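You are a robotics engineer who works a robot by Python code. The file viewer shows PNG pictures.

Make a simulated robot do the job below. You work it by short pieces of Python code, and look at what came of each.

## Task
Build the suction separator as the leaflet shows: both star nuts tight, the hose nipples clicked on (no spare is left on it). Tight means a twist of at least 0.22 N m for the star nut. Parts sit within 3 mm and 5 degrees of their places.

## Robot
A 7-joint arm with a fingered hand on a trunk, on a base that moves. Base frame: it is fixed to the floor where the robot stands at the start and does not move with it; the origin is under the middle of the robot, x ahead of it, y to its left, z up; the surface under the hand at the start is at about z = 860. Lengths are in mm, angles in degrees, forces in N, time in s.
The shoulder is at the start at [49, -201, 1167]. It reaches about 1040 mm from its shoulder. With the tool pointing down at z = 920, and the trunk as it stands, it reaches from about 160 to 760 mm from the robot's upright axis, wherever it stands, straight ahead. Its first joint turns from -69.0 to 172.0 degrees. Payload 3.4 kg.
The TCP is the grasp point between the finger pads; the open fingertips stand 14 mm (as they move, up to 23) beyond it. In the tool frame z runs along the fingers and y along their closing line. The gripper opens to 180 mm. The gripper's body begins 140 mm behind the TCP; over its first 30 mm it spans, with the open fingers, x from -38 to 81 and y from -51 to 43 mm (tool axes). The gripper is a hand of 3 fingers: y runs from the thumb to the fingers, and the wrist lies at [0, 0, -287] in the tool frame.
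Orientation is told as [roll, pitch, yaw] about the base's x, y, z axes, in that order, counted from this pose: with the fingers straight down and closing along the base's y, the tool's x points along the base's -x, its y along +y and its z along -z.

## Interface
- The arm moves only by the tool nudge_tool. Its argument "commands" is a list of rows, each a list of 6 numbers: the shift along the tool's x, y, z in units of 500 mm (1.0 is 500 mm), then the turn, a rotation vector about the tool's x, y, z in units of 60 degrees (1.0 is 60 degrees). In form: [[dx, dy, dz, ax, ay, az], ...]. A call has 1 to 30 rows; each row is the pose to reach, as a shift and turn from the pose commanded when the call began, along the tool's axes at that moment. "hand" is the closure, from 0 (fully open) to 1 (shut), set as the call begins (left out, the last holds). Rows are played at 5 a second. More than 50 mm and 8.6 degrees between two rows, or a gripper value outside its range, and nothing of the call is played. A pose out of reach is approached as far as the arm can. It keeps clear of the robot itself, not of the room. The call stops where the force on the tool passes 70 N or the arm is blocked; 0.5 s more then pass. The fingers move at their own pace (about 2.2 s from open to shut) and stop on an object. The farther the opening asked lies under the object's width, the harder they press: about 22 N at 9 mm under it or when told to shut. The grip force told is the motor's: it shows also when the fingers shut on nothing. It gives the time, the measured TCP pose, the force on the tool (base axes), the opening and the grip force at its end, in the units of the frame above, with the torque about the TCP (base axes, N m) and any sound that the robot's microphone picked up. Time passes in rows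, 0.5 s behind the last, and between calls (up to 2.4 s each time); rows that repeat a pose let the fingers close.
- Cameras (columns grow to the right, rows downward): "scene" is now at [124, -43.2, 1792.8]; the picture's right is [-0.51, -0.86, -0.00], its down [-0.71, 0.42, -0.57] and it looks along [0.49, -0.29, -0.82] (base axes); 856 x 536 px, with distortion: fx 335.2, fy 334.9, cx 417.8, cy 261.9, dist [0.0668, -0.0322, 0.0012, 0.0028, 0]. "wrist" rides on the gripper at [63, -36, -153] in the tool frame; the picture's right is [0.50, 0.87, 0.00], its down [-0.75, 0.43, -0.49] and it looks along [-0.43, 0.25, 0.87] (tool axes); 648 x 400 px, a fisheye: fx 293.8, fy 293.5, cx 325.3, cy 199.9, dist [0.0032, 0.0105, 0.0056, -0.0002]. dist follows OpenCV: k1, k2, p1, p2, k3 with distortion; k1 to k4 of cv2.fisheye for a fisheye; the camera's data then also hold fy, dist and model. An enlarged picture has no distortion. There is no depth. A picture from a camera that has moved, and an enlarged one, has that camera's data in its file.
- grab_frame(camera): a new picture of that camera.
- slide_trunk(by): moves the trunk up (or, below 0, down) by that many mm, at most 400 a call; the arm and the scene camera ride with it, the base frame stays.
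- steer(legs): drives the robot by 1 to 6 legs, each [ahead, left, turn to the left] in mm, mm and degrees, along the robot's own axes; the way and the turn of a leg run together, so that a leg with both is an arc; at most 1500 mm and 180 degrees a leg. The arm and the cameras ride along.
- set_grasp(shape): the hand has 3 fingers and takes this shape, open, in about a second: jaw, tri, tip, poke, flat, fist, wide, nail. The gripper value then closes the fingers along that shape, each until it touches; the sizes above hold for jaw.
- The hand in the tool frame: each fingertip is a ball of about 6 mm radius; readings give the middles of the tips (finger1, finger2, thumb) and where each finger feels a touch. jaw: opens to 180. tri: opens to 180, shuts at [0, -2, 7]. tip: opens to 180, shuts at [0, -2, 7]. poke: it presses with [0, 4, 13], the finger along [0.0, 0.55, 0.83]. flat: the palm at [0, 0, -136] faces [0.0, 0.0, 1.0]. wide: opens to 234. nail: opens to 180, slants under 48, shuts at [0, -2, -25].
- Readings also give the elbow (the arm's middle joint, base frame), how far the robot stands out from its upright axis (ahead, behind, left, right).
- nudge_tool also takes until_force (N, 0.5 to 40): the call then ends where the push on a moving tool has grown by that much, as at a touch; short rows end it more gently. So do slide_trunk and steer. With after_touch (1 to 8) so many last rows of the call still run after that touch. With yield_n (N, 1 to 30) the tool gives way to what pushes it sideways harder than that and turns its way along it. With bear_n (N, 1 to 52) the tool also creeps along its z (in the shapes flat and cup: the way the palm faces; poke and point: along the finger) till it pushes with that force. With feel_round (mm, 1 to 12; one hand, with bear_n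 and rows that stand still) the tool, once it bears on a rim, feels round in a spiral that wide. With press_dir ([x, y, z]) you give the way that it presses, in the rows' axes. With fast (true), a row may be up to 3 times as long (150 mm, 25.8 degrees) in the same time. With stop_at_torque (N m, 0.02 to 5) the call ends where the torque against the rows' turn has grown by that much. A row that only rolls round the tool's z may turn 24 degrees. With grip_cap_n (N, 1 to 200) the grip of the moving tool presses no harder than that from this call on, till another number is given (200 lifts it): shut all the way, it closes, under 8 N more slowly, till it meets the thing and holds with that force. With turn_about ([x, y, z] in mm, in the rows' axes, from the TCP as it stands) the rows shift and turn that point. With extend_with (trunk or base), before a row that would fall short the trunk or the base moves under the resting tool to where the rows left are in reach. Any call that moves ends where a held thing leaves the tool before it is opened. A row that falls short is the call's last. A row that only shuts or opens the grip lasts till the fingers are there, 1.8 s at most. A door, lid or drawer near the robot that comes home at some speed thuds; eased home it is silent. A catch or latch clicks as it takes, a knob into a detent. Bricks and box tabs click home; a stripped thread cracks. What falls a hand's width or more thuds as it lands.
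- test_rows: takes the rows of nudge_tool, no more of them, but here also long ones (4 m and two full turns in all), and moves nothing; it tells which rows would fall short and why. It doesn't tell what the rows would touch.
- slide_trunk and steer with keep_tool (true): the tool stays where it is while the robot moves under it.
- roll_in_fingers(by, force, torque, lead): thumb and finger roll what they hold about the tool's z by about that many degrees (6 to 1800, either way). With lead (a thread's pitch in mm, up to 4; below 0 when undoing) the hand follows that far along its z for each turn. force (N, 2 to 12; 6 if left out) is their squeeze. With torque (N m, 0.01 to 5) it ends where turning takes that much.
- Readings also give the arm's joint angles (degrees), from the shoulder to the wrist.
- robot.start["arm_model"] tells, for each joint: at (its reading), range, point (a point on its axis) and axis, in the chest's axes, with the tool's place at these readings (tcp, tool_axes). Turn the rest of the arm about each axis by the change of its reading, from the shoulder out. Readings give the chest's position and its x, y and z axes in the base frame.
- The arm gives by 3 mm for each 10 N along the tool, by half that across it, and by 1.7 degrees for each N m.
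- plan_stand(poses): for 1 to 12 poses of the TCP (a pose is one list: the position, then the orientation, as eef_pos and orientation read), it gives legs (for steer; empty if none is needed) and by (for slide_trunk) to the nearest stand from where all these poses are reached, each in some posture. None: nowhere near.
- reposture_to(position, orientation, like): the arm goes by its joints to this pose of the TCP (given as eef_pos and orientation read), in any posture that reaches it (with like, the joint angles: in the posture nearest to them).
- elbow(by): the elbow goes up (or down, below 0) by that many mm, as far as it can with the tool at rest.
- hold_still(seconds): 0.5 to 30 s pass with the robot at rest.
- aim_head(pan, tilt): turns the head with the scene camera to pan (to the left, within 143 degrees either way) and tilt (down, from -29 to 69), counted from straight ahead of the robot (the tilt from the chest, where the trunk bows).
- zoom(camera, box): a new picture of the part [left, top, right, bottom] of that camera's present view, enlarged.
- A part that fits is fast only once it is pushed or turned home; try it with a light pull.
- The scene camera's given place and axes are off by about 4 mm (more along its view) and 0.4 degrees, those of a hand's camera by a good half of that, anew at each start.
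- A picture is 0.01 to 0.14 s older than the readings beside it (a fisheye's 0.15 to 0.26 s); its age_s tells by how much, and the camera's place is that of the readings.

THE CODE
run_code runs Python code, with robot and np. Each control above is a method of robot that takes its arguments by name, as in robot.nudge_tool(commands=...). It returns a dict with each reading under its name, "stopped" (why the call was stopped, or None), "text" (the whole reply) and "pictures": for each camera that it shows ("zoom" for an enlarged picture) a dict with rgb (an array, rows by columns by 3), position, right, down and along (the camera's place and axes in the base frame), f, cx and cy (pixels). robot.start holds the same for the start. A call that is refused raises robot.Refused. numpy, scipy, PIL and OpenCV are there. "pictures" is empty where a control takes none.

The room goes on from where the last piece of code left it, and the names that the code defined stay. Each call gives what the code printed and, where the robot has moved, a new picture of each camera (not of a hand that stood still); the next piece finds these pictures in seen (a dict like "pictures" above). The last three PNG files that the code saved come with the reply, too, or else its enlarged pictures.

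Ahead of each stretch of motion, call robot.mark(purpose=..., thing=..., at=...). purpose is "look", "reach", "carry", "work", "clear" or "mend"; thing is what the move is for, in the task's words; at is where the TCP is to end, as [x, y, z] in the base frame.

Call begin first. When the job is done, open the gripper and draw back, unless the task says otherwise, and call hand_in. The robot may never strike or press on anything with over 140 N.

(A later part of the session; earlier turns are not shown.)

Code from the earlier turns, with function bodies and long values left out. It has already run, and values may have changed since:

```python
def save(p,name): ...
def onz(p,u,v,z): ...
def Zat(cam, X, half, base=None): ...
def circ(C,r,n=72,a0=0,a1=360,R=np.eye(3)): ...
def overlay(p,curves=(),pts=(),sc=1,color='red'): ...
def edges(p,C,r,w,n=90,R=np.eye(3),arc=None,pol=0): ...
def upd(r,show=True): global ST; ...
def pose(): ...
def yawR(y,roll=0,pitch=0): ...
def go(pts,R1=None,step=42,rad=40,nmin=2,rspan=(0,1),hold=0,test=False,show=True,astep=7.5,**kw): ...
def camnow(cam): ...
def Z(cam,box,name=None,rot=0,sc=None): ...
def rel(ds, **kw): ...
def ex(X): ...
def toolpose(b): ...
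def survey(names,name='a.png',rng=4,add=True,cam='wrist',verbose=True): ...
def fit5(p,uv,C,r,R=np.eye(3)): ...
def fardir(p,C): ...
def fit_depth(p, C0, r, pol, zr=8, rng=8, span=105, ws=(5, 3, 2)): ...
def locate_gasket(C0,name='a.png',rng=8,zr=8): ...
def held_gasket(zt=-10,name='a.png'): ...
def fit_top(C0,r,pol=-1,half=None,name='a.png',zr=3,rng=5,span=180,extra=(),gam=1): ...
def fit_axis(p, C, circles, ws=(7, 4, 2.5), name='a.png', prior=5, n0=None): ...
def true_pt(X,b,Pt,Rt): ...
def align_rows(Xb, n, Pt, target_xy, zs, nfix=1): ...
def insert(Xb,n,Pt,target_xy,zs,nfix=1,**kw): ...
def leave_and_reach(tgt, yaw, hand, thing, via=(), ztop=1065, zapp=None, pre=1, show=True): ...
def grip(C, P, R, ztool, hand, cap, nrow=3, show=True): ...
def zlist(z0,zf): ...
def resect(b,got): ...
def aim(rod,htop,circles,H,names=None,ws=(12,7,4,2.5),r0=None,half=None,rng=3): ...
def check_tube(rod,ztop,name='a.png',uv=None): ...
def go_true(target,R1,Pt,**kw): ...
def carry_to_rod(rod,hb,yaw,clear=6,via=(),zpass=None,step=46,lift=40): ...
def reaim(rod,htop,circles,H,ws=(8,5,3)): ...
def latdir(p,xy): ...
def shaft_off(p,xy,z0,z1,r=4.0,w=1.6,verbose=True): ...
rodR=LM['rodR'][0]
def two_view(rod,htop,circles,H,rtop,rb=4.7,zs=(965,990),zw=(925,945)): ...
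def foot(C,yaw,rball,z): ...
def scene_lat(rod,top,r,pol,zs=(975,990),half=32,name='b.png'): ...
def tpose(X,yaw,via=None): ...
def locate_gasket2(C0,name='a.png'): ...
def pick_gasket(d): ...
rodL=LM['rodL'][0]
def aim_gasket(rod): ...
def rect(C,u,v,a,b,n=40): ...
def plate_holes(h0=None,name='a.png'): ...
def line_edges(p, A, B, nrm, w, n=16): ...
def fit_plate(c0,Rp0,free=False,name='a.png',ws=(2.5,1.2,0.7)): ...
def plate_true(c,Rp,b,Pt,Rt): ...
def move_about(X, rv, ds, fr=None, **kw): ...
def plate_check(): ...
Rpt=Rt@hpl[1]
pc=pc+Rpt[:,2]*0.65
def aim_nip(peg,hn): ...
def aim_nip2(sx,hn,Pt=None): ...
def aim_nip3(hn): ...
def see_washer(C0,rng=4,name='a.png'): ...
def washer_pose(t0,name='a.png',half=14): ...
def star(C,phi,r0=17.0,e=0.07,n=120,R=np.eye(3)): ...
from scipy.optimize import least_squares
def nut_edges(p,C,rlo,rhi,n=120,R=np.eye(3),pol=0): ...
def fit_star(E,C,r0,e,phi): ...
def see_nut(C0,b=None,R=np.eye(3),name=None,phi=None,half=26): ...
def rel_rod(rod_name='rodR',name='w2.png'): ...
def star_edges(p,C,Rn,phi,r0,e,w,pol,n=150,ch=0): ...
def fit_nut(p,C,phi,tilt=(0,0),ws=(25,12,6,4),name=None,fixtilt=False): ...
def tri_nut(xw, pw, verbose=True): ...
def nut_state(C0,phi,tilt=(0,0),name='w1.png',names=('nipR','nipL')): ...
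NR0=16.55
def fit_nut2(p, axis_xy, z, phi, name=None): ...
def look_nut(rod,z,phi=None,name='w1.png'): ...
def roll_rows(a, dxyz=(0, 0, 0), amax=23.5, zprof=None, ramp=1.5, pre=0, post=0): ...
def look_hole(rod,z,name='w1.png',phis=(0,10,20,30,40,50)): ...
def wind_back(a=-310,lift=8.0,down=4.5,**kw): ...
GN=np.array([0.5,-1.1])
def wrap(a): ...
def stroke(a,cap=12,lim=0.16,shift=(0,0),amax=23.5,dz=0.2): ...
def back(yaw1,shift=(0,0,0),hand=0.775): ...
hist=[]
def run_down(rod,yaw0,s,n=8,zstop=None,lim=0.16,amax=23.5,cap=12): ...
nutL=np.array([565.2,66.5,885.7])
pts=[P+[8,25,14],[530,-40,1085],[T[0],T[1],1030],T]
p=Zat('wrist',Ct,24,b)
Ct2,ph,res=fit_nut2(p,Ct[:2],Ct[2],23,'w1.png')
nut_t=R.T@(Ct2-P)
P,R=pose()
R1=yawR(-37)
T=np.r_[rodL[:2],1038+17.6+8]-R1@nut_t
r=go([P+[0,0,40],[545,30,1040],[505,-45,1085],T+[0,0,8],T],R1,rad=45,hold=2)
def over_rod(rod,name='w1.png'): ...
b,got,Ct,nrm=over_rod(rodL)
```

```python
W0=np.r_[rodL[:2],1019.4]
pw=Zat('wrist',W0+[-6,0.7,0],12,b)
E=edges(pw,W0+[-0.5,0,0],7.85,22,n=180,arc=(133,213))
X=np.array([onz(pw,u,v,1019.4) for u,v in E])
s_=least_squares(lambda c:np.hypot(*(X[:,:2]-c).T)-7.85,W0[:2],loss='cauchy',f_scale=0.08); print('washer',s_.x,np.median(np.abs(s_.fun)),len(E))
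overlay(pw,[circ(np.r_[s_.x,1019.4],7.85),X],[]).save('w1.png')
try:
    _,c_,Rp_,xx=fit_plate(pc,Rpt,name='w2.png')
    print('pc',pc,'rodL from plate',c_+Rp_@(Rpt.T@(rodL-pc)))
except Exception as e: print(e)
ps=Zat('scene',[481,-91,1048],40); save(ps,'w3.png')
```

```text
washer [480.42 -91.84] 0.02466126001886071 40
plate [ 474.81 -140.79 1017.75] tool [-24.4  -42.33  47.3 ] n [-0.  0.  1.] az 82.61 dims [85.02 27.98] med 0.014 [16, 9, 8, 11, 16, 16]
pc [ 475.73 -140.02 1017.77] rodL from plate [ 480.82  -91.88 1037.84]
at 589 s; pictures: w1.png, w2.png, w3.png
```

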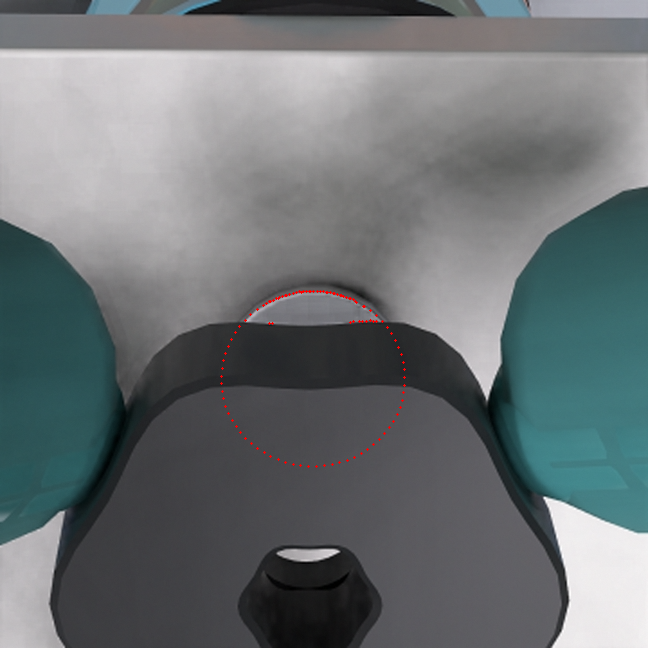

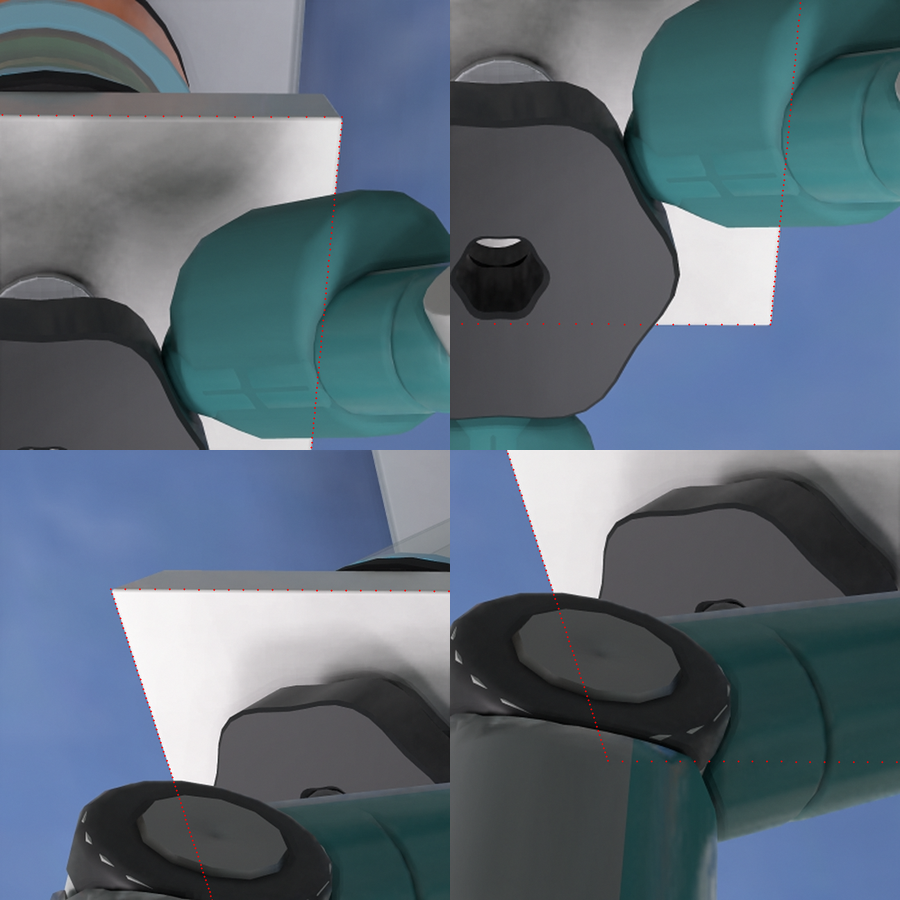

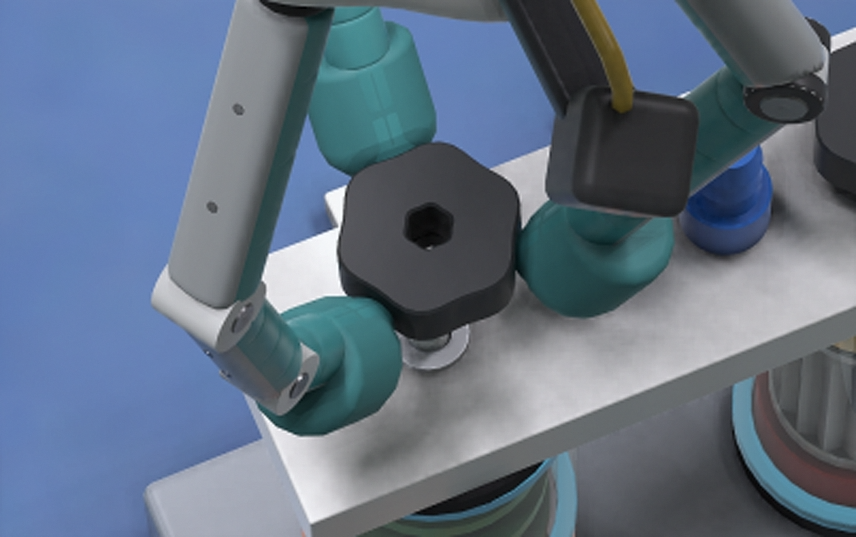

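```python
P,R=pose()
robot.mark(purpose='carry',thing='star nut',at=(P+[0.4,0.45,-23]).tolist())
zs=[3,6,8,9.2,10.4,11.6,13,15,17,19,20.5,21.7,22.6,23.4,24.2,25.0]
r=rel([[0.4,0.45,-z] for z in zs],until_force=2.0)
P,R=toolpose(camnow('wrist')); 
b=camnow('wrist'); C0=P+R@nut_t; p=Zat('wrist',C0,24,b); k=16.93/NR0; o=p['position']
x,res,no,ni,nrm=fit_nut(p,o+(C0-o)*k,23,ws=(25,12,6,4),name='w1.png'); Ct=o+(x[:3]-o)/k
print('nut top',Ct.round(2),'tilt',x[3:6].round(1),'res',round(res,3),'tool',(R.T@(Ct-P)).round(2))
```

```text
t: 592.6
eef_pos: [481.3, -91.3, 1042.3]
orientation: [-0.1, 0.1, -36.8]
contact_force: [0.9, 0.1, 0.9]
torque: [-0.02, -0.02, 0.03]
finger_gap: 28.2
grip_force: 5.0
fingertips: [[16.9, 9.2, 6.9], [-16.2, 10.3, 6.5], [0.4, -18.8, 7.4]]
touch: [[15.4, 8.2, 6.8], [-15.2, 8.7, 6.7], [0.6, -16.4, 7.4]]
joint angles: [85.9, 64.1, -76.6, 133.1, 94.4, -98.3, 15.7]
joints allow a turn about the tool's z of: [150.0, -180.0]
robot x, y, heading: [39.7, 156.9, -0.2]
chest position: [50.2, 151.0, 1290.6]
stopped in row 14: the force on the tool changed by as much as was asked; the commanded pose now lies on the row's line, as far along as the tool got
nut top [ 481.05  -91.07 1042.07] tilt [-0.1 -0.2 22.4] res 0.001 tool [ 0.5  -0.22  0.38]
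at 593 s; pictures: scene, wrist, w1.png
```

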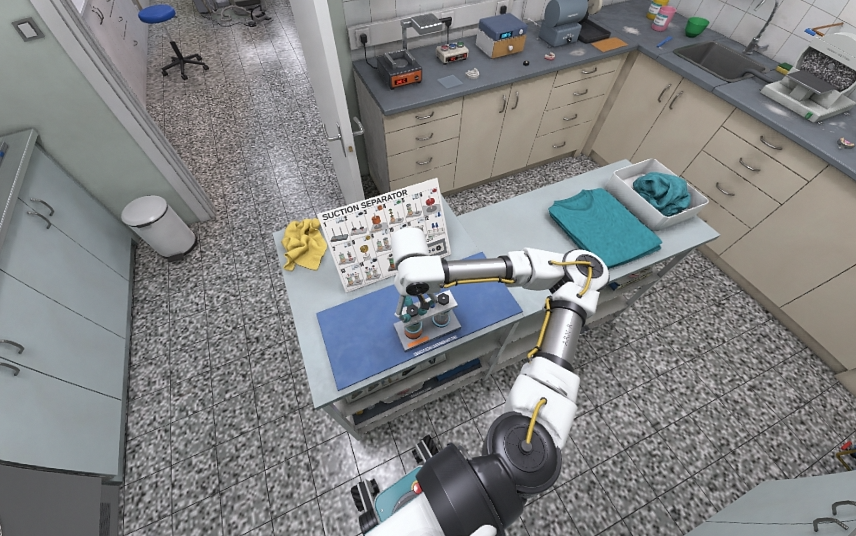

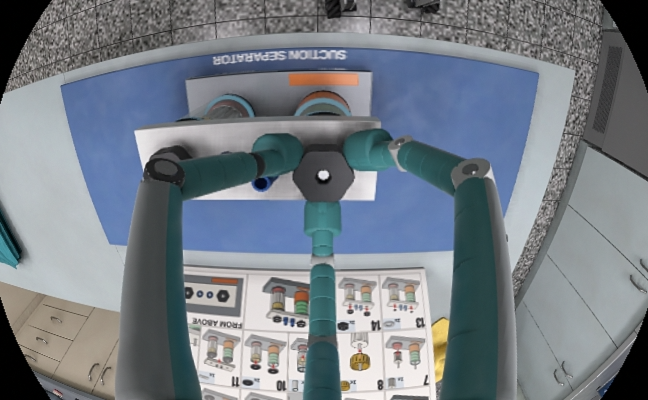

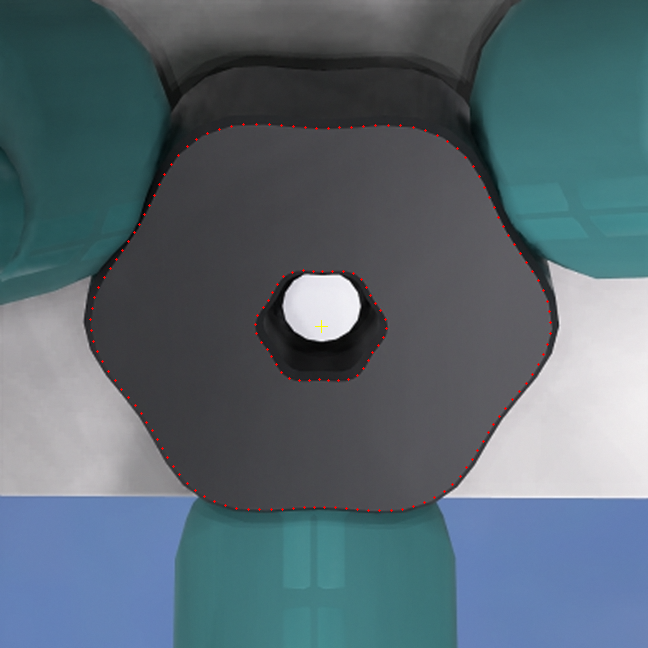

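```python
P,R=pose()
robot.mark(purpose='work',thing='star nut',at=[481.3,-91.3,1038.5])
s=look_nut(rodL,1041.9,22.4,name=None)
r=upd(robot.nudge_tool(commands=roll_rows(60.2,dxyz=(0,0,0.5)),hand=1.0,grip_cap_n=12,stop_at_torque=0.16),False)
print('turn: t',r['t'],'yaw',r['orientation'][2],'F',r['contact_force'],'T',r['torque'],r['stopped'])
def run_down(rod,yaw0,s,n=8,zstop=None,lim=0.16,amax=23.5,cap=12,dz=0.0,first_back=False):
    for i in range(n):
        if not (first_back and i==0):
            r=stroke(60,dz=dz,lim=lim,amax=amax,cap=cap)
            if r['stopped']: return s,'stopped'
            if abs(r['torque'][2])>0.11: return s,'torque'
        e=s['rod_t'][:2]-GN; sh=np.zeros(3)
        if np.hypot(*e)>1.3:
            R0=yawR(yaw0); Rn=pose()[1]; sh=Rn.T@(R0@np.r_[e*0.6,0])
        r=back(yaw0,shift=sh)
        if r['stopped'] or r.get('touch'): return s,'backstop'
        s0=s; s=look_nut(rod,s['zrel']-0.2,s['phi']); hist.append(s)
        if s0['zrel']-s['zrel']<0.05 and not (first_back and i==0): return s,'no descent'
        if zstop and s['zrel']<zstop: return s,'z'
    return s,'n'
if not r['stopped']:
    s,why=run_down(rodL,-37,s,n=4,dz=0.2,first_back=True); print(why)
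```

```text
{'C': [480.98, -91.04, 1042.24], 'phi': 22.42, 'res': 0.0, 'tool': [0.57, -0.25, 0.21], 'zrel': 1041.76, 'rod_t': [0.35, -0.14, 4.45], 'r2': 2.98}
turn: t 594.0 yaw -97.2 F [0.7, 2.0, -1.3] T [0.06, 0.02, 0.06] None
back: t 596.5 pos [481.3, -91.8, 1042.1] ori [-0.1, -0.2, -36.9] F [0.8, 0.1, -0.4] T [-0.02, 0.0, 0.0] gap 41.2 False | None
{'C': [480.94, -90.84, 1041.81], 'phi': 24.76, 'res': 0.0, 'tool': [1.11, 0.37, 0.33], 'zrel': 1041.53, 'rod_t': [1.01, 0.45, 4.14], 'r2': 2.98}
turn: t 598.5 yaw -97.1 F [-2.3, 2.5, 0.1] T [0.04, -0.02, 0.04] gap 32.9 grip 12.1 | None 
back: t 600.7 pos [481.2, -89.4, 1042.2] ori [-0.1, 0.3, -37.1] F [0.1, 0.5, 0.6] T [0.0, 0.0, 0.01] gap 40.5 False | None
{'C': [481.05, -90.34, 1042.13], 'phi': 30.54, 'res': 0.0, 'tool': [-0.38, -0.86, -0.02], 'zrel': 1041.4, 'rod_t': [-0.72, -0.71, 4.11], 'r2': 2.99}
turn: t 602.5 yaw -96.9 F [-0.3, 1.8, 0.0] T [0.03, -0.03, 0.06] gap 33.1 grip 9.8 | None 
back: t 604.7 pos [482.5, -90.6, 1042.3] ori [0.1, 0.3, -37.2] F [-0.8, -0.3, -0.2] T [-0.01, 0.01, 0.05] gap 41.4 False | None
{'C': [481.96, -90.95, 1041.69], 'phi': 32.43, 'res': 0.0, 'tool': [0.15, -0.63, 0.8], 'zrel': 1041.23, 'rod_t': [-0.07, -0.55, 4.49], 'r2': 2.98}
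turn: t 606.4 yaw -96.9 F [1.7, 1.3, 0.0] T [0.04, 0.0, 0.06] gap 33.1 grip 8.1 | None 
back: t 608.7 pos [481.4, -89.5, 1042.1] ori [0.2, 0.3, -37.3] F [-0.1, -0.4, 1.0] T [0.02, 0.03, 0.0] gap 39.2 False | None
{'C': [481.45, -90.32, 1041.76], 'phi': 37.05, 'res': 0.01, 'tool': [-0.4, -0.74, 0.36], 'zrel': 1041.03, 'rod_t': [-0.73, -0.6, 4.12], 'r2': 2.99}
n
at 609 s; pictures: scene, wrist, w1.png
```

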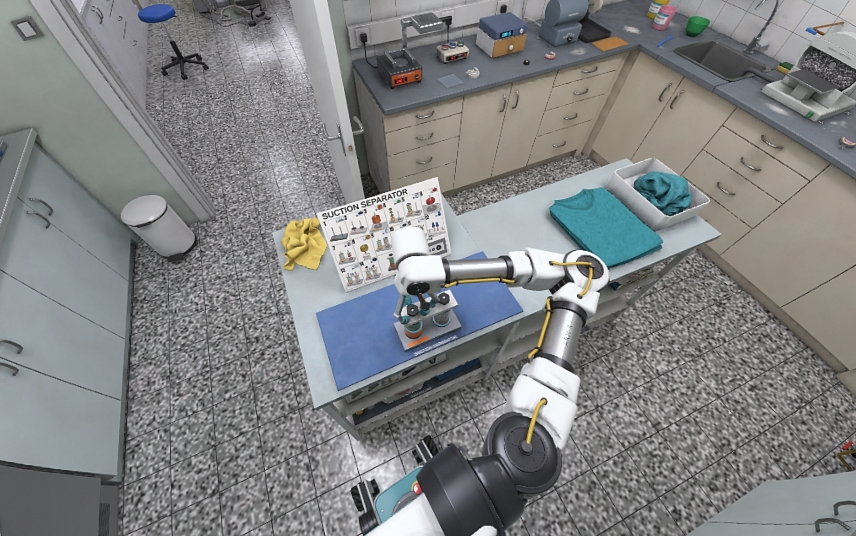

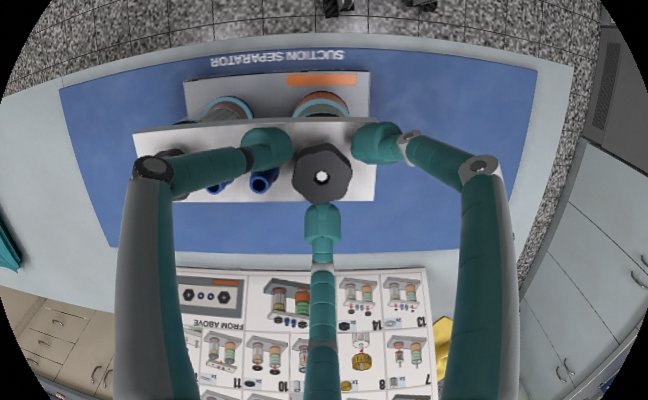

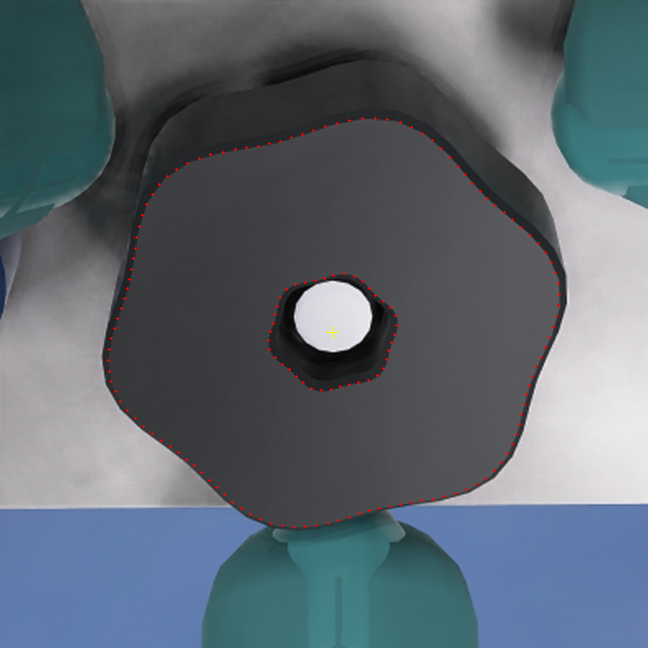

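```python
s,why=run_down(rodL,-37,s,n=11,dz=0.25,zstop=1037.4); print(why)
```

```text
turn: t 610.8 yaw -97.1 F [-0.9, -0.5, -0.1] T [0.02, -0.04, 0.0] gap 30.9 grip 8.2 | None 
back: t 613.2 pos [481.8, -90.9, 1039.7] ori [-0.2, 0.1, -37.2] F [0.0, 0.1, 1.0] T [0.0, 0.05, -0.03] gap 39.9 False | None
{'C': [481.68, -90.92, 1040.34], 'phi': 39.43, 'res': 0.0, 'tool': [0.26, -0.31, -0.38], 'zrel': 1040.78, 'rod_t': [0.42, -0.42, 1.97], 'r2': 2.97}
turn: t 615.3 yaw -96.9 F [-2.0, 0.5, 0.4] T [0.05, 0.03, 0.03] gap 31.7 grip 8.1 | None 
back: t 617.5 pos [482.3, -90.2, 1040.2] ori [0.0, 0.2, -37.1] F [0.0, 0.5, 0.7] T [-0.03, -0.01, 0.03] gap 40.7 False | None
{'C': [481.3, -90.72, 1040.16], 'phi': 40.78, 'res': 0.01, 'tool': [0.63, -1.12, 0.25], 'zrel': 1040.53, 'rod_t': [0.78, -1.19, 2.4], 'r2': 2.97}
turn: t 619.3 yaw -97.2 F [-0.7, 1.1, 0.0] T [0.0, 0.01, 0.04] gap 30.7 grip 11.9 | None 
back: t 621.8 pos [482.1, -90.2, 1040.3] ori [-0.2, 0.2, -36.9] F [0.8, 0.5, 0.8] T [0.02, 0.03, 0.03] gap 39.9 False | None
{'C': [481.16, -91.78, 1039.61], 'phi': 41.52, 'res': 0.01, 'tool': [-0.11, -1.89, 0.86], 'zrel': 1040.35, 'rod_t': [0.19, -2.04, 2.47], 'r2': 2.96}
turn: t 624.0 yaw -96.9 F [-0.5, -0.3, 0.3] T [0.03, -0.04, 0.04] gap 32.8 grip 8.1 | None 
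back: t 626.2 pos [482.0, -90.8, 1040.3] ori [0.1, 0.2, -37.1] F [-0.4, 1.2, 0.6] T [-0.02, 0.03, -0.04] gap 42.5 False | None
{'C': [481.19, -91.8, 1039.46], 'phi': 43.25, 'res': 0.01, 'tool': [0.05, -1.41, 0.93], 'zrel': 1040.13, 'rod_t': [0.32, -1.55, 2.4], 'r2': 2.97}
turn: t 628.4 yaw -97.0 F [0.0, 2.6, 0.0] T [0.01, 0.01, 0.01] gap 33.5 grip 12.0 | None 
back: t 630.5 pos [481.0, -89.4, 1040.7] ori [0.1, 0.1, -36.8] F [-0.4, 0.0, 0.1] T [0.02, 0.0, -0.01] gap 39.8 False | None
{'C': [480.25, -90.69, 1040.02], 'phi': 45.59, 'res': 0.0, 'tool': [0.19, -1.63, 0.73], 'zrel': 1040.02, 'rod_t': [0.17, -1.66, 2.74], 'r2': 2.98}
turn: t 632.2 yaw -97.1 F [-2.7, -0.4, -0.6] T [-0.02, 0.04, 0.06] gap 31.5 grip 12.2 | None 
back: t 634.4 pos [482.0, -90.7, 1040.7] ori [0.1, -0.2, -36.9] F [-0.9, 0.7, 0.6] T [0.02, -0.01, 0.02] gap 40.8 False | None
{'C': [481.19, -91.1, 1040.19], 'phi': 48.88, 'res': 0.0, 'tool': [0.42, -1.2, 0.57], 'zrel': 1039.74, 'rod_t': [0.23, -1.11, 2.76], 'r2': 2.99}
turn: t 636.5 yaw -97.1 F [-0.5, 0.7, 1.6] T [-0.03, 0.0, 0.04] gap 33.1 grip 8.3 | None 
back: t 638.7 pos [482.2, -91.1, 1040.1] ori [0.2, -0.1, -37.1] F [0.5, 0.5, -0.5] T [-0.02, 0.0, 0.02] gap 40.5 False | None
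{'C': [481.28, -91.74, 1039.56], 'phi': 49.8, 'res': 0.01, 'tool': [0.38, -1.23, 0.54], 'zrel': 1039.54, 'rod_t': [0.37, -1.24, 2.09], 'r2': 2.98}
turn: t 641.0 yaw -96.8 F [-0.2, -1.7, -0.9] T [-0.03, 0.02, 0.07] gap 33.3 grip 8.7 | None 
back: t 643.1 pos [482.6, -91.4, 1040.3] ori [0.2, -0.2, -37.0] F [-0.2, 0.3, -0.5] T [-0.03, 0.0, -0.02] gap 38.9 False | None
{'C': [481.32, -91.59, 1039.56], 'phi': 50.47, 'res': 0.01, 'tool': [0.95, -1.11, 0.74], 'zrel': 1039.31, 'rod_t': [0.85, -1.05, 2.3], 'r2': 2.99}
turn: t 644.9 yaw -97.0 F [-2.4, -0.5, -0.2] T [-0.02, -0.04, 0.05] gap 30.6 grip 11.8 | None 
back: t 647.2 pos [481.7, -90.2, 1039.2] ori [-0.3, 0.1, -36.9] F [0.6, 0.9, 0.8] T [0.01, -0.03, 0.01] gap 40.0 False | None
{'C': [481.38, -90.9, 1039.43], 'phi': 51.56, 'res': 0.01, 'tool': [-0.04, -0.87, -0.07], 'zrel': 1039.17, 'rod_t': [-0.15, -0.82, 1.35], 'r2': 2.98}
turn: t 649.1 yaw -97.0 F [-1.6, 1.1, -0.5] T [-0.02, 0.01, 0.04] gap 33.0 grip 8.4 | None 
back: t 651.3 pos [483.8, -90.9, 1039.3] ori [0.3, 0.2, -37.0] F [0.1, -0.1, 0.0] T [0.0, -0.03, 0.0] gap 40.2 False | None
{'C': [481.86, -91.68, 1038.5], 'phi': 53.22, 'res': 0.0, 'tool': [0.86, -1.96, 1.15], 'zrel': 1038.92, 'rod_t': [1.03, -2.05, 1.65], 'r2': 2.97}
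turn: t 653.4 yaw -97.0 F [1.8, 0.0, 1.2] T [-0.04, -0.02, 0.06] gap 31.3 grip 12.4 | None 
back: t 656.2 pos [483.0, -91.2, 1039.0] ori [-0.2, -0.1, -36.9] F [-0.1, 0.7, 0.4] T [0.01, 0.02, 0.01] gap 40.7 False | None
{'C': [481.79, -91.64, 1038.43], 'phi': 52.49, 'res': 0.0, 'tool': [0.76, -1.08, 0.69], 'zrel': 1038.69, 'rod_t': [0.87, -1.13, 1.12], 'r2': 2.98}
n
at 656 s; pictures: scene, wrist, w1.png
```

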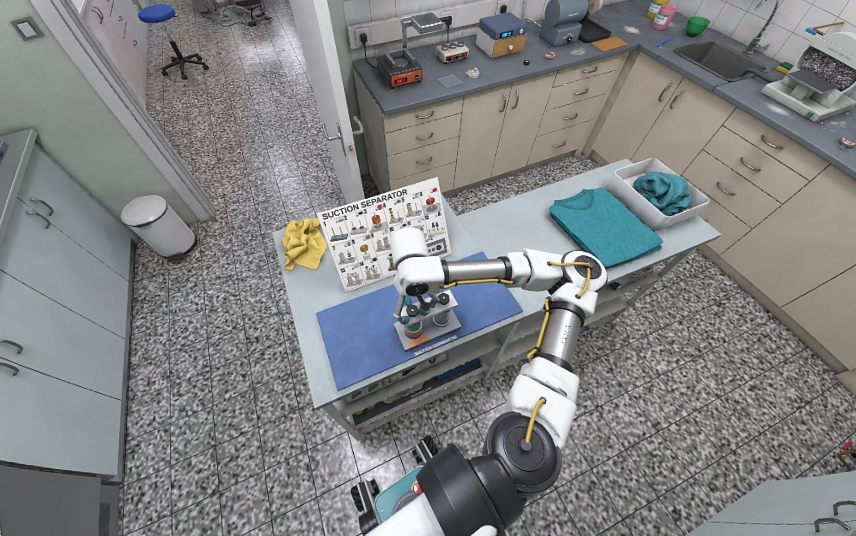

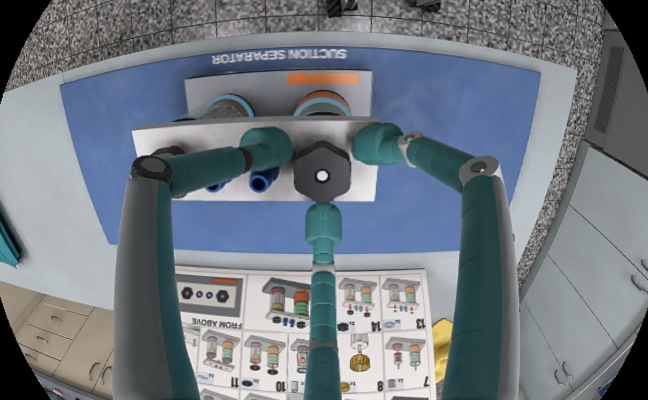

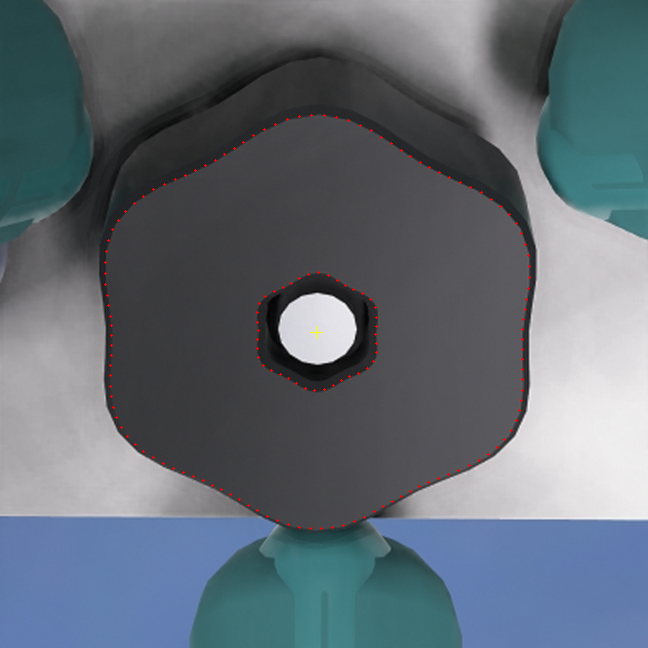

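```python
s,why=run_down(rodL,-37,s,n=8,dz=0.1,zstop=1037.3); print(why)
if why in('z','n'):
    s,why=run_down(rodL,-37,s,n=4,dz=0.0,amax=15); print(why)
```

```text
turn: t 658.4 yaw -97.1 F [-1.2, -1.3, -0.6] T [-0.01, 0.01, 0.0] gap 33.0 grip 8.1 | None 
back: t 660.6 pos [482.1, -89.6, 1040.5] ori [0.1, 0.2, -37.0] F [0.4, -0.7, 0.0] T [-0.01, 0.0, 0.01] gap 41.9 False | None
{'C': [480.93, -89.9, 1038.84], 'phi': 56.42, 'res': 0.0, 'tool': [0.94, -1.07, 1.6], 'zrel': 1038.49, 'rod_t': [0.81, -0.96, 2.43], 'r2': 2.99}
turn: t 663.1 yaw -96.7 F [1.1, 0.5, -0.1] T [-0.02, -0.04, 0.01] gap 33.6 grip 11.7 | None 
back: t 665.6 pos [481.5, -89.3, 1039.5] ori [0.2, 0.2, -37.2] F [0.4, -0.2, 0.1] T [0.0, 0.0, 0.02] gap 40.1 False | None
{'C': [481.46, -90.64, 1038.51], 'phi': 56.81, 'res': 0.01, 'tool': [-0.68, -1.0, 0.94], 'zrel': 1038.35, 'rod_t': [-0.76, -0.98, 1.44], 'r2': 2.98}
turn: t 667.8 yaw -97.0 F [1.1, 0.2, -0.2] T [-0.02, -0.02, 0.03] gap 32.6 grip 8.8 | None 
back: t 669.9 pos [482.8, -89.6, 1038.3] ori [0.1, 0.0, -37.1] F [0.3, -0.3, -0.6] T [0.02, -0.02, -0.01] gap 39.4 False | None
{'C': [481.7, -90.89, 1037.96], 'phi': 0.39, 'res': 0.0, 'tool': [0.17, -1.56, 0.26], 'zrel': 1038.1, 'rod_t': [0.24, -1.58, 0.21], 'r2': 2.98}
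turn: t 671.7 yaw -97.1 F [-1.6, -0.7, 0.0] T [-0.02, 0.02, 0.06] gap 31.1 grip 8.1 | None 
back: t 674.3 pos [482.0, -91.2, 1038.6] ori [0.1, 0.0, -37.1] F [0.3, 0.0, 0.7] T [-0.01, 0.04, 0.02] gap 38.8 False | None
{'C': [480.67, -92.07, 1037.49], 'phi': 1.38, 'res': 0.0, 'tool': [0.55, -1.77, 1.36], 'zrel': 1037.93, 'rod_t': [0.73, -1.87, 0.85], 'r2': 2.97}
turn: t 676.0 yaw -97.0 F [-0.6, 0.7, -0.6] T [0.04, 0.01, 0.02] gap 30.1 grip 8.5 | None 
back: t 678.4 pos [480.7, -89.4, 1039.3] ori [-0.1, 0.0, -37.2] F [-0.1, 0.0, -0.5] T [0.03, 0.01, -0.04] gap 38.8 False | None
{'C': [480.39, -89.87, 1038.93], 'phi': 4.34, 'res': 0.0, 'tool': [0.24, -0.93, 0.48], 'zrel': 1037.79, 'rod_t': [-0.24, -0.68, 1.41], 'r2': 3.0}
turn: t 680.5 yaw -97.0 F [-1.9, -1.0, -0.5] T [0.0, -0.02, 0.05] gap 31.1 grip 11.7 | None 
back: t 682.8 pos [483.7, -91.6, 1039.1] ori [-0.1, 0.2, -37.2] F [-0.3, 0.7, -1.1] T [-0.02, 0.02, -0.01] gap 41.1 False | None
{'C': [482.44, -91.79, 1037.95], 'phi': 2.66, 'res': 0.0, 'tool': [0.91, -1.02, 1.4], 'zrel': 1037.58, 'rod_t': [0.76, -0.95, 1.35], 'r2': 2.98}
turn: t 684.9 yaw -97.0 F [0.7, -3.2, 1.0] T [0.0, -0.03, 0.07] gap 32.6 grip 11.3 | None 
back: t 687.1 pos [482.1, -90.5, 1038.1] ori [0.2, 0.1, -37.3] F [0.0, -0.3, -0.6] T [0.01, 0.02, -0.02] gap 39.6 False | None
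{'C': [481.21, -90.87, 1037.09], 'phi': 3.5, 'res': 0.0, 'tool': [0.47, -1.07, 1.18], 'zrel': 1037.31, 'rod_t': [0.56, -1.12, 0.27], 'r2': 2.97}
turn: t 688.8 yaw -97.0 F [-1.0, 2.2, 0.8] T [0.01, 0.0, 0.02] gap 31.9 grip 11.8 | None 
back: t 691.0 pos [483.0, -90.1, 1038.0] ori [0.2, 0.0, -37.2] F [-0.1, 0.0, 0.1] T [0.01, -0.04, -0.04] gap 40.2 False | None
{'C': [481.58, -91.23, 1037.35], 'phi': 4.74, 'res': 0.0, 'tool': [0.53, -1.9, 0.77], 'zrel': 1037.14, 'rod_t': [0.44, -1.86, 0.12], 'r2': 2.98}
z
turn: t 693.6 yaw -96.9 F [1.0, 0.5, 0.6] T [0.03, -0.02, 0.04] gap 31.4 grip 8.6 | None 
back: t 696.5 pos [481.9, -91.0, 1039.4] ori [0.1, -0.2, -37.4] F [-0.5, 0.1, 0.2] T [0.02, 0.0, 0.02] gap 39.4 False | None
{'C': [481.54, -90.91, 1037.35], 'phi': 7.65, 'res': 0.0, 'tool': [0.29, -0.48, 1.92], 'zrel': 1036.97, 'rod_t': [0.12, -0.41, 1.28], 'r2': 2.98}
turn: t 698.7 yaw -97.1 F [-1.6, 1.9, 0.1] T [0.01, -0.02, 0.07] gap 30.4 grip 11.7 | None 
back: t 701.0 pos [482.8, -90.8, 1039.1] ori [0.2, -0.1, -37.0] F [-0.1, -0.3, -0.2] T [0.02, 0.01, -0.02] gap 39.7 False | None
{'C': [481.59, -91.14, 1037.06], 'phi': 11.68, 'res': 0.0, 'tool': [0.64, -1.25, 1.82], 'zrel': 1036.68, 'rod_t': [0.5, -1.14, 0.88], 'r2': 2.99}
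turn: t 703.9 yaw -93.8 F [-0.2, -2.0, 0.1] T [0.0, -0.03, 0.12] gap 30.9 grip 12.5 | stopped in row 7: the torque grew by the amount asked; the commanded pose is now the measured one 
stopped
at 704 s; pictures: scene, wrist, w1.png
```

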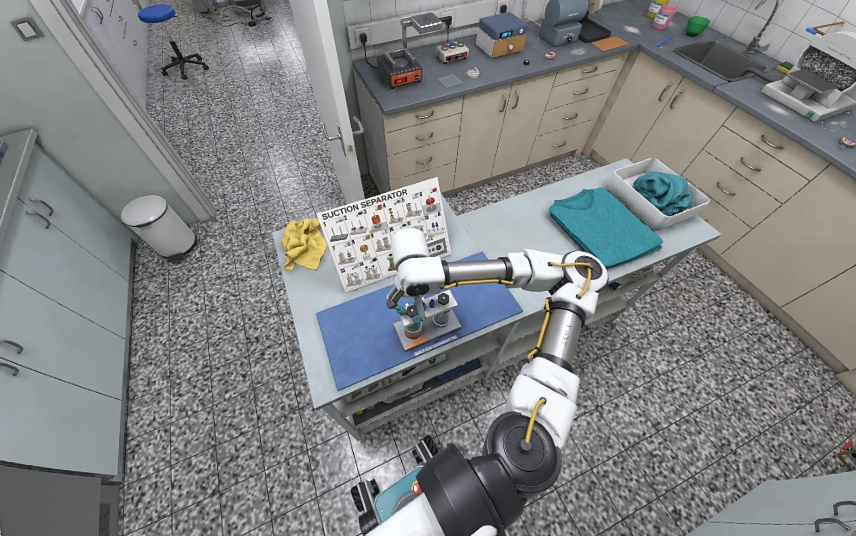

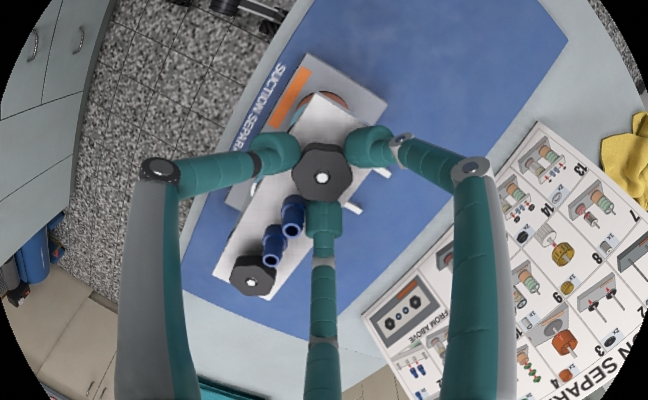

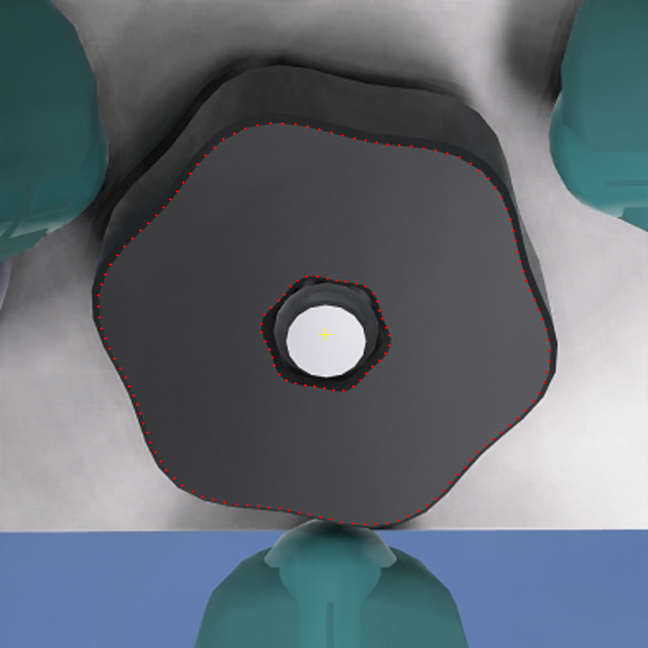

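```python
s0=look_nut(rodL,1036.6,None,name=None)
r=back(-41,shift=(0,0,1.4))
s1=look_nut(rodL,1036.6,None,name=None)
rows=[[0.]*6]*2+[[0,0,0,0,0,a/60] for a in np.arange(3,55,3.0)]
r=upd(robot.nudge_tool(commands=[list(map(float,x_)) for x_ in rows],hand=1.0,grip_cap_n=22,stop_at_torque=0.32))
s2=look_nut(rodL,1036.5,None)
b,got=survey(['nipR','nipL','rodL','rodR'],None,rng=4,add=False)
if 'rodL' in got and 'rodR' in got:
    v=got['rodL'][1]-got['rodR'][1]; print('az',np.degrees(np.arctan2(v[1],v[0])))
```

```text
{'C': [481.69, -89.72, 1037.51], 'phi': 18.59, 'res': 0.0, 'tool': [0.57, -1.02, 0.42], 'zrel': 1036.61, 'rod_t': [0.19, -0.83, -0.07], 'r2': 3.0}
back: t 706.1 pos [482.2, -89.6, 1036.0] ori [0.3, 0.4, -41.3] F [0.2, 0.5, 0.1] T [0.0, 0.01, 0.02] gap 40.0 False | None
{'C': [481.28, -90.46, 1036.54], 'phi': 19.2, 'res': 0.0, 'tool': [0.07, -1.3, -0.6], 'zrel': 1036.66, 'rod_t': [0.11, -1.36, -2.06], 'r2': 2.97}
t: 712.8
eef_pos: [483.3, -89.6, 1034.4]
orientation: [0.1, -0.1, -94.7]
contact_force: [1.9, 1.7, 0.0]
torque: [-0.04, -0.04, 0.3]
finger_gap: 32.3
grip_force: 22.2
fingertips: [[17.4, 9.9, 7.3], [-17.6, 10.9, 7.1], [-0.2, -20.1, 5.4]]
touch: [[14.2, 9.6, 7.0], [-16.0, 9.2, 7.0], [-0.1, -16.7, 5.7]]
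joint angles: [83.1, 63.8, -74.6, 133.4, 92.9, -98.7, 73.9]
joints allow a turn about the tool's z of: [90.0, -240.0]
robot x, y, heading: [39.7, 156.9, -0.2]
chest position: [50.5, 151.0, 1288.9]
{'C': [482.01, -89.83, 1035.84], 'phi': 29.24, 'res': 0.0, 'tool': [-0.24, -1.42, -1.33], 'zrel': 1036.43, 'rod_t': [0.02, -1.54, -3.5], 'r2': 2.97}
nipR d [0.58 1.66] r 3.98/4.00 q 1.00 sc 5.0 
nipL d [0.93 1.77] r 3.97/4.00 q 1.00 sc 5.0 
rodL d [0.5  1.54] r 2.97/2.97 q 1.00 sc 5.0 
rodR d [-0.11  0.91] r 3.00/2.97 q 1.00 sc 5.0 
az 82.57090719576829
at 713 s; pictures: scene, wrist, w1.png
```

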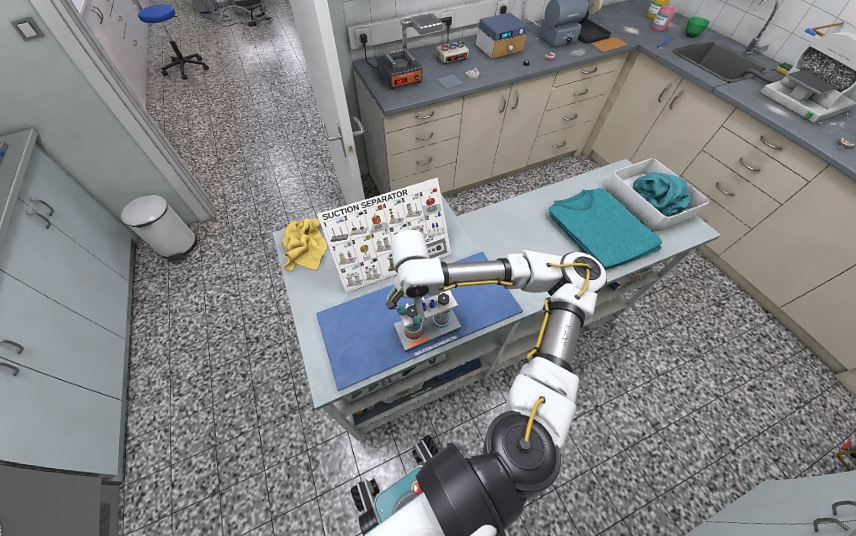

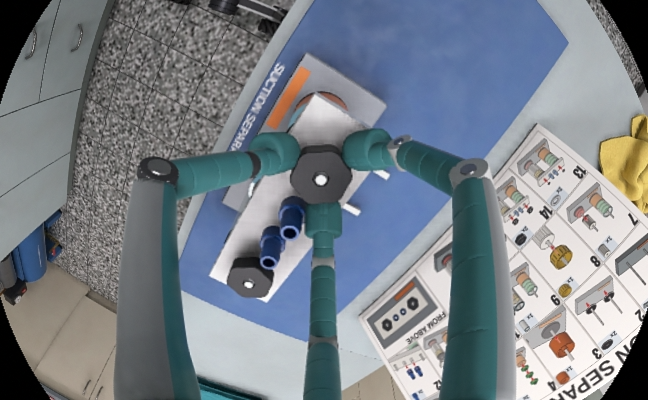

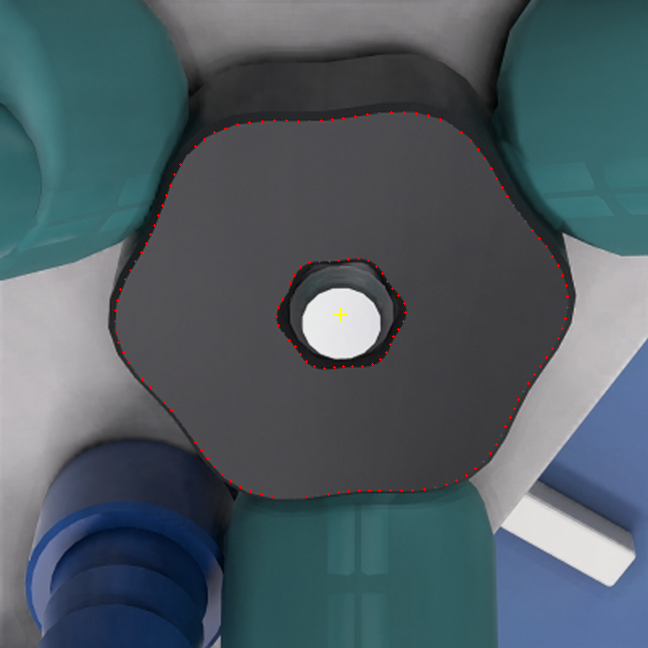

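```python
P,R=pose()
T=np.array([400.,-250.,1180.])
robot.mark(purpose='clear',thing='star nut',at=T.tolist())
r=rel([[0,0,0],[0,0,4],[0,0,18],[0,0,40]],hand=0.75,show=False)
print(r['eef_pos'],r['contact_force'],r['finger_gap'],r['stopped'])
sL=look_nut(rodL,1036.5,29,name=None)
b=camnow('wrist'); p=Zat('wrist',np.r_[rodR[:2],1036.6],24,b); print('nut R',fit_nut2(p,rodR[:2],1036.6,28))
save(Zat('wrist',pc+[0,0,10],85,b),'w1.png')
P,R=pose()
go([P+[-5,-10,45],T],rad=40,hold=0,test=True)
```

```text
[482.1, -91.7, 1075.9] [-1.1, -0.4, -0.4] 45.3 None
{'C': [481.33, -90.39, 1038.18], 'phi': 29.92, 'res': 0.01, 'tool': [1.24, -0.94, 37.83], 'zrel': 1036.4, 'rod_t': [0.65, -0.63, 38.02], 'r2': 3.0}
nut R (array([ 468.7 , -189.91, 1038.59]), np.float64(29.347503257527112), np.float64(0.004636478724963311))
8 every row is in reach
fingertips at the last pose, as now bent (base frame): [[418.0, -226.0, 1173.0], [413.0, -275.0, 1173.0], [372.0, -247.0, 1173.0]]
at 715 s; pictures: scene, wrist, w1.png
```

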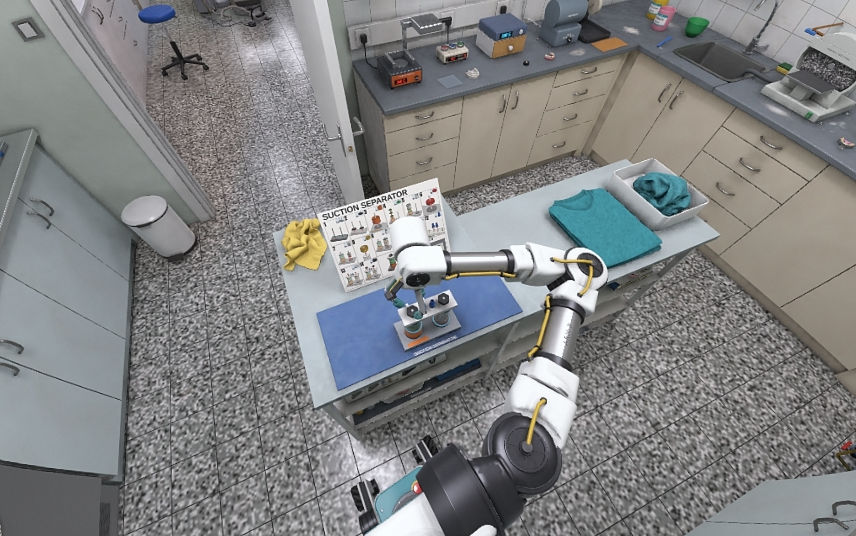

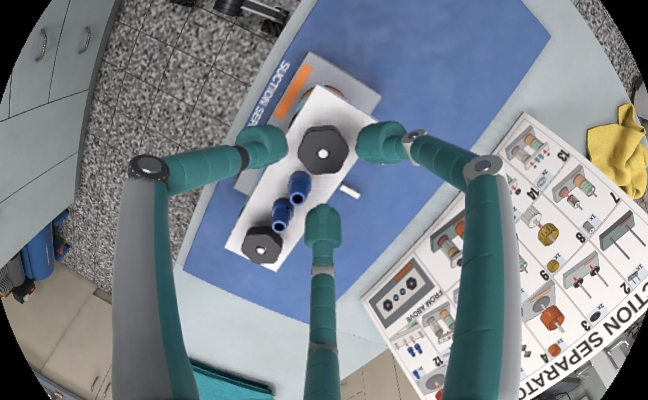

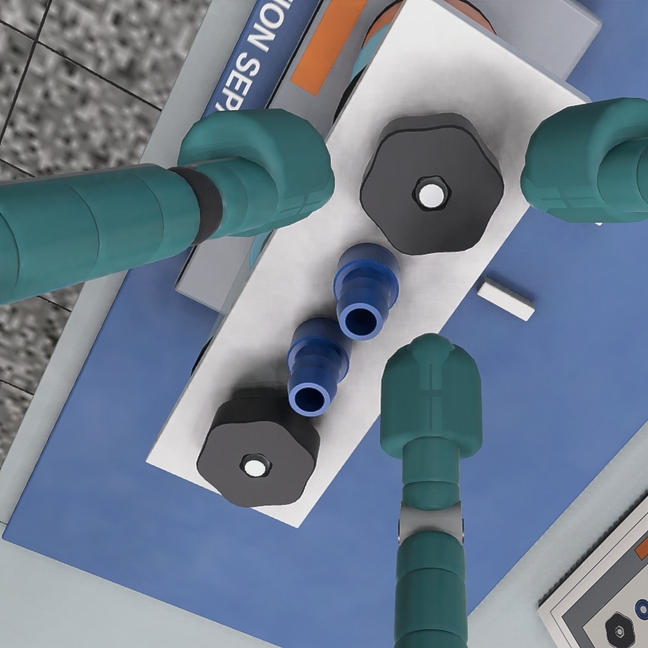

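```python
P,R=pose()
T=np.array([390.,-300.,1170.])
robot.mark(purpose='clear',thing='suction separator',at=T.tolist())
r=go([P+[-5,-10,45],T],rad=40,hand=0.0)
save(Zat('scene',[475,-140,965],135),'w1.png')
save(Zat('wrist',[475,-140,965],125),'w2.png')
save(Z('scene',[315,175,460,295]),'w3.png')
```

```text
t: 717.3
eef_pos: [389.7, -298.9, 1169.1]
orientation: [0.1, 0.2, -95.3]
contact_force: [-0.5, -0.2, 0.4]
torque: [-0.01, 0.02, -0.02]
finger_gap: 179.2
grip_force: 0.1
fingertips: [[84.1, 47.9, 6.9], [-83.8, 47.6, 6.9], [0.4, -96.5, 6.8]]
joint angles: [91.9, 91.2, -59.2, 128.1, 110.6, -114.4, 46.3]
joints allow a turn about the tool's z of: [120.0, -210.0]
robot x, y, heading: [39.6, 156.9, -0.2]
chest position: [48.7, 148.1, 1285.6]
at 717 s; pictures: scene, wrist, w1.png, w2.png, w3.png
```

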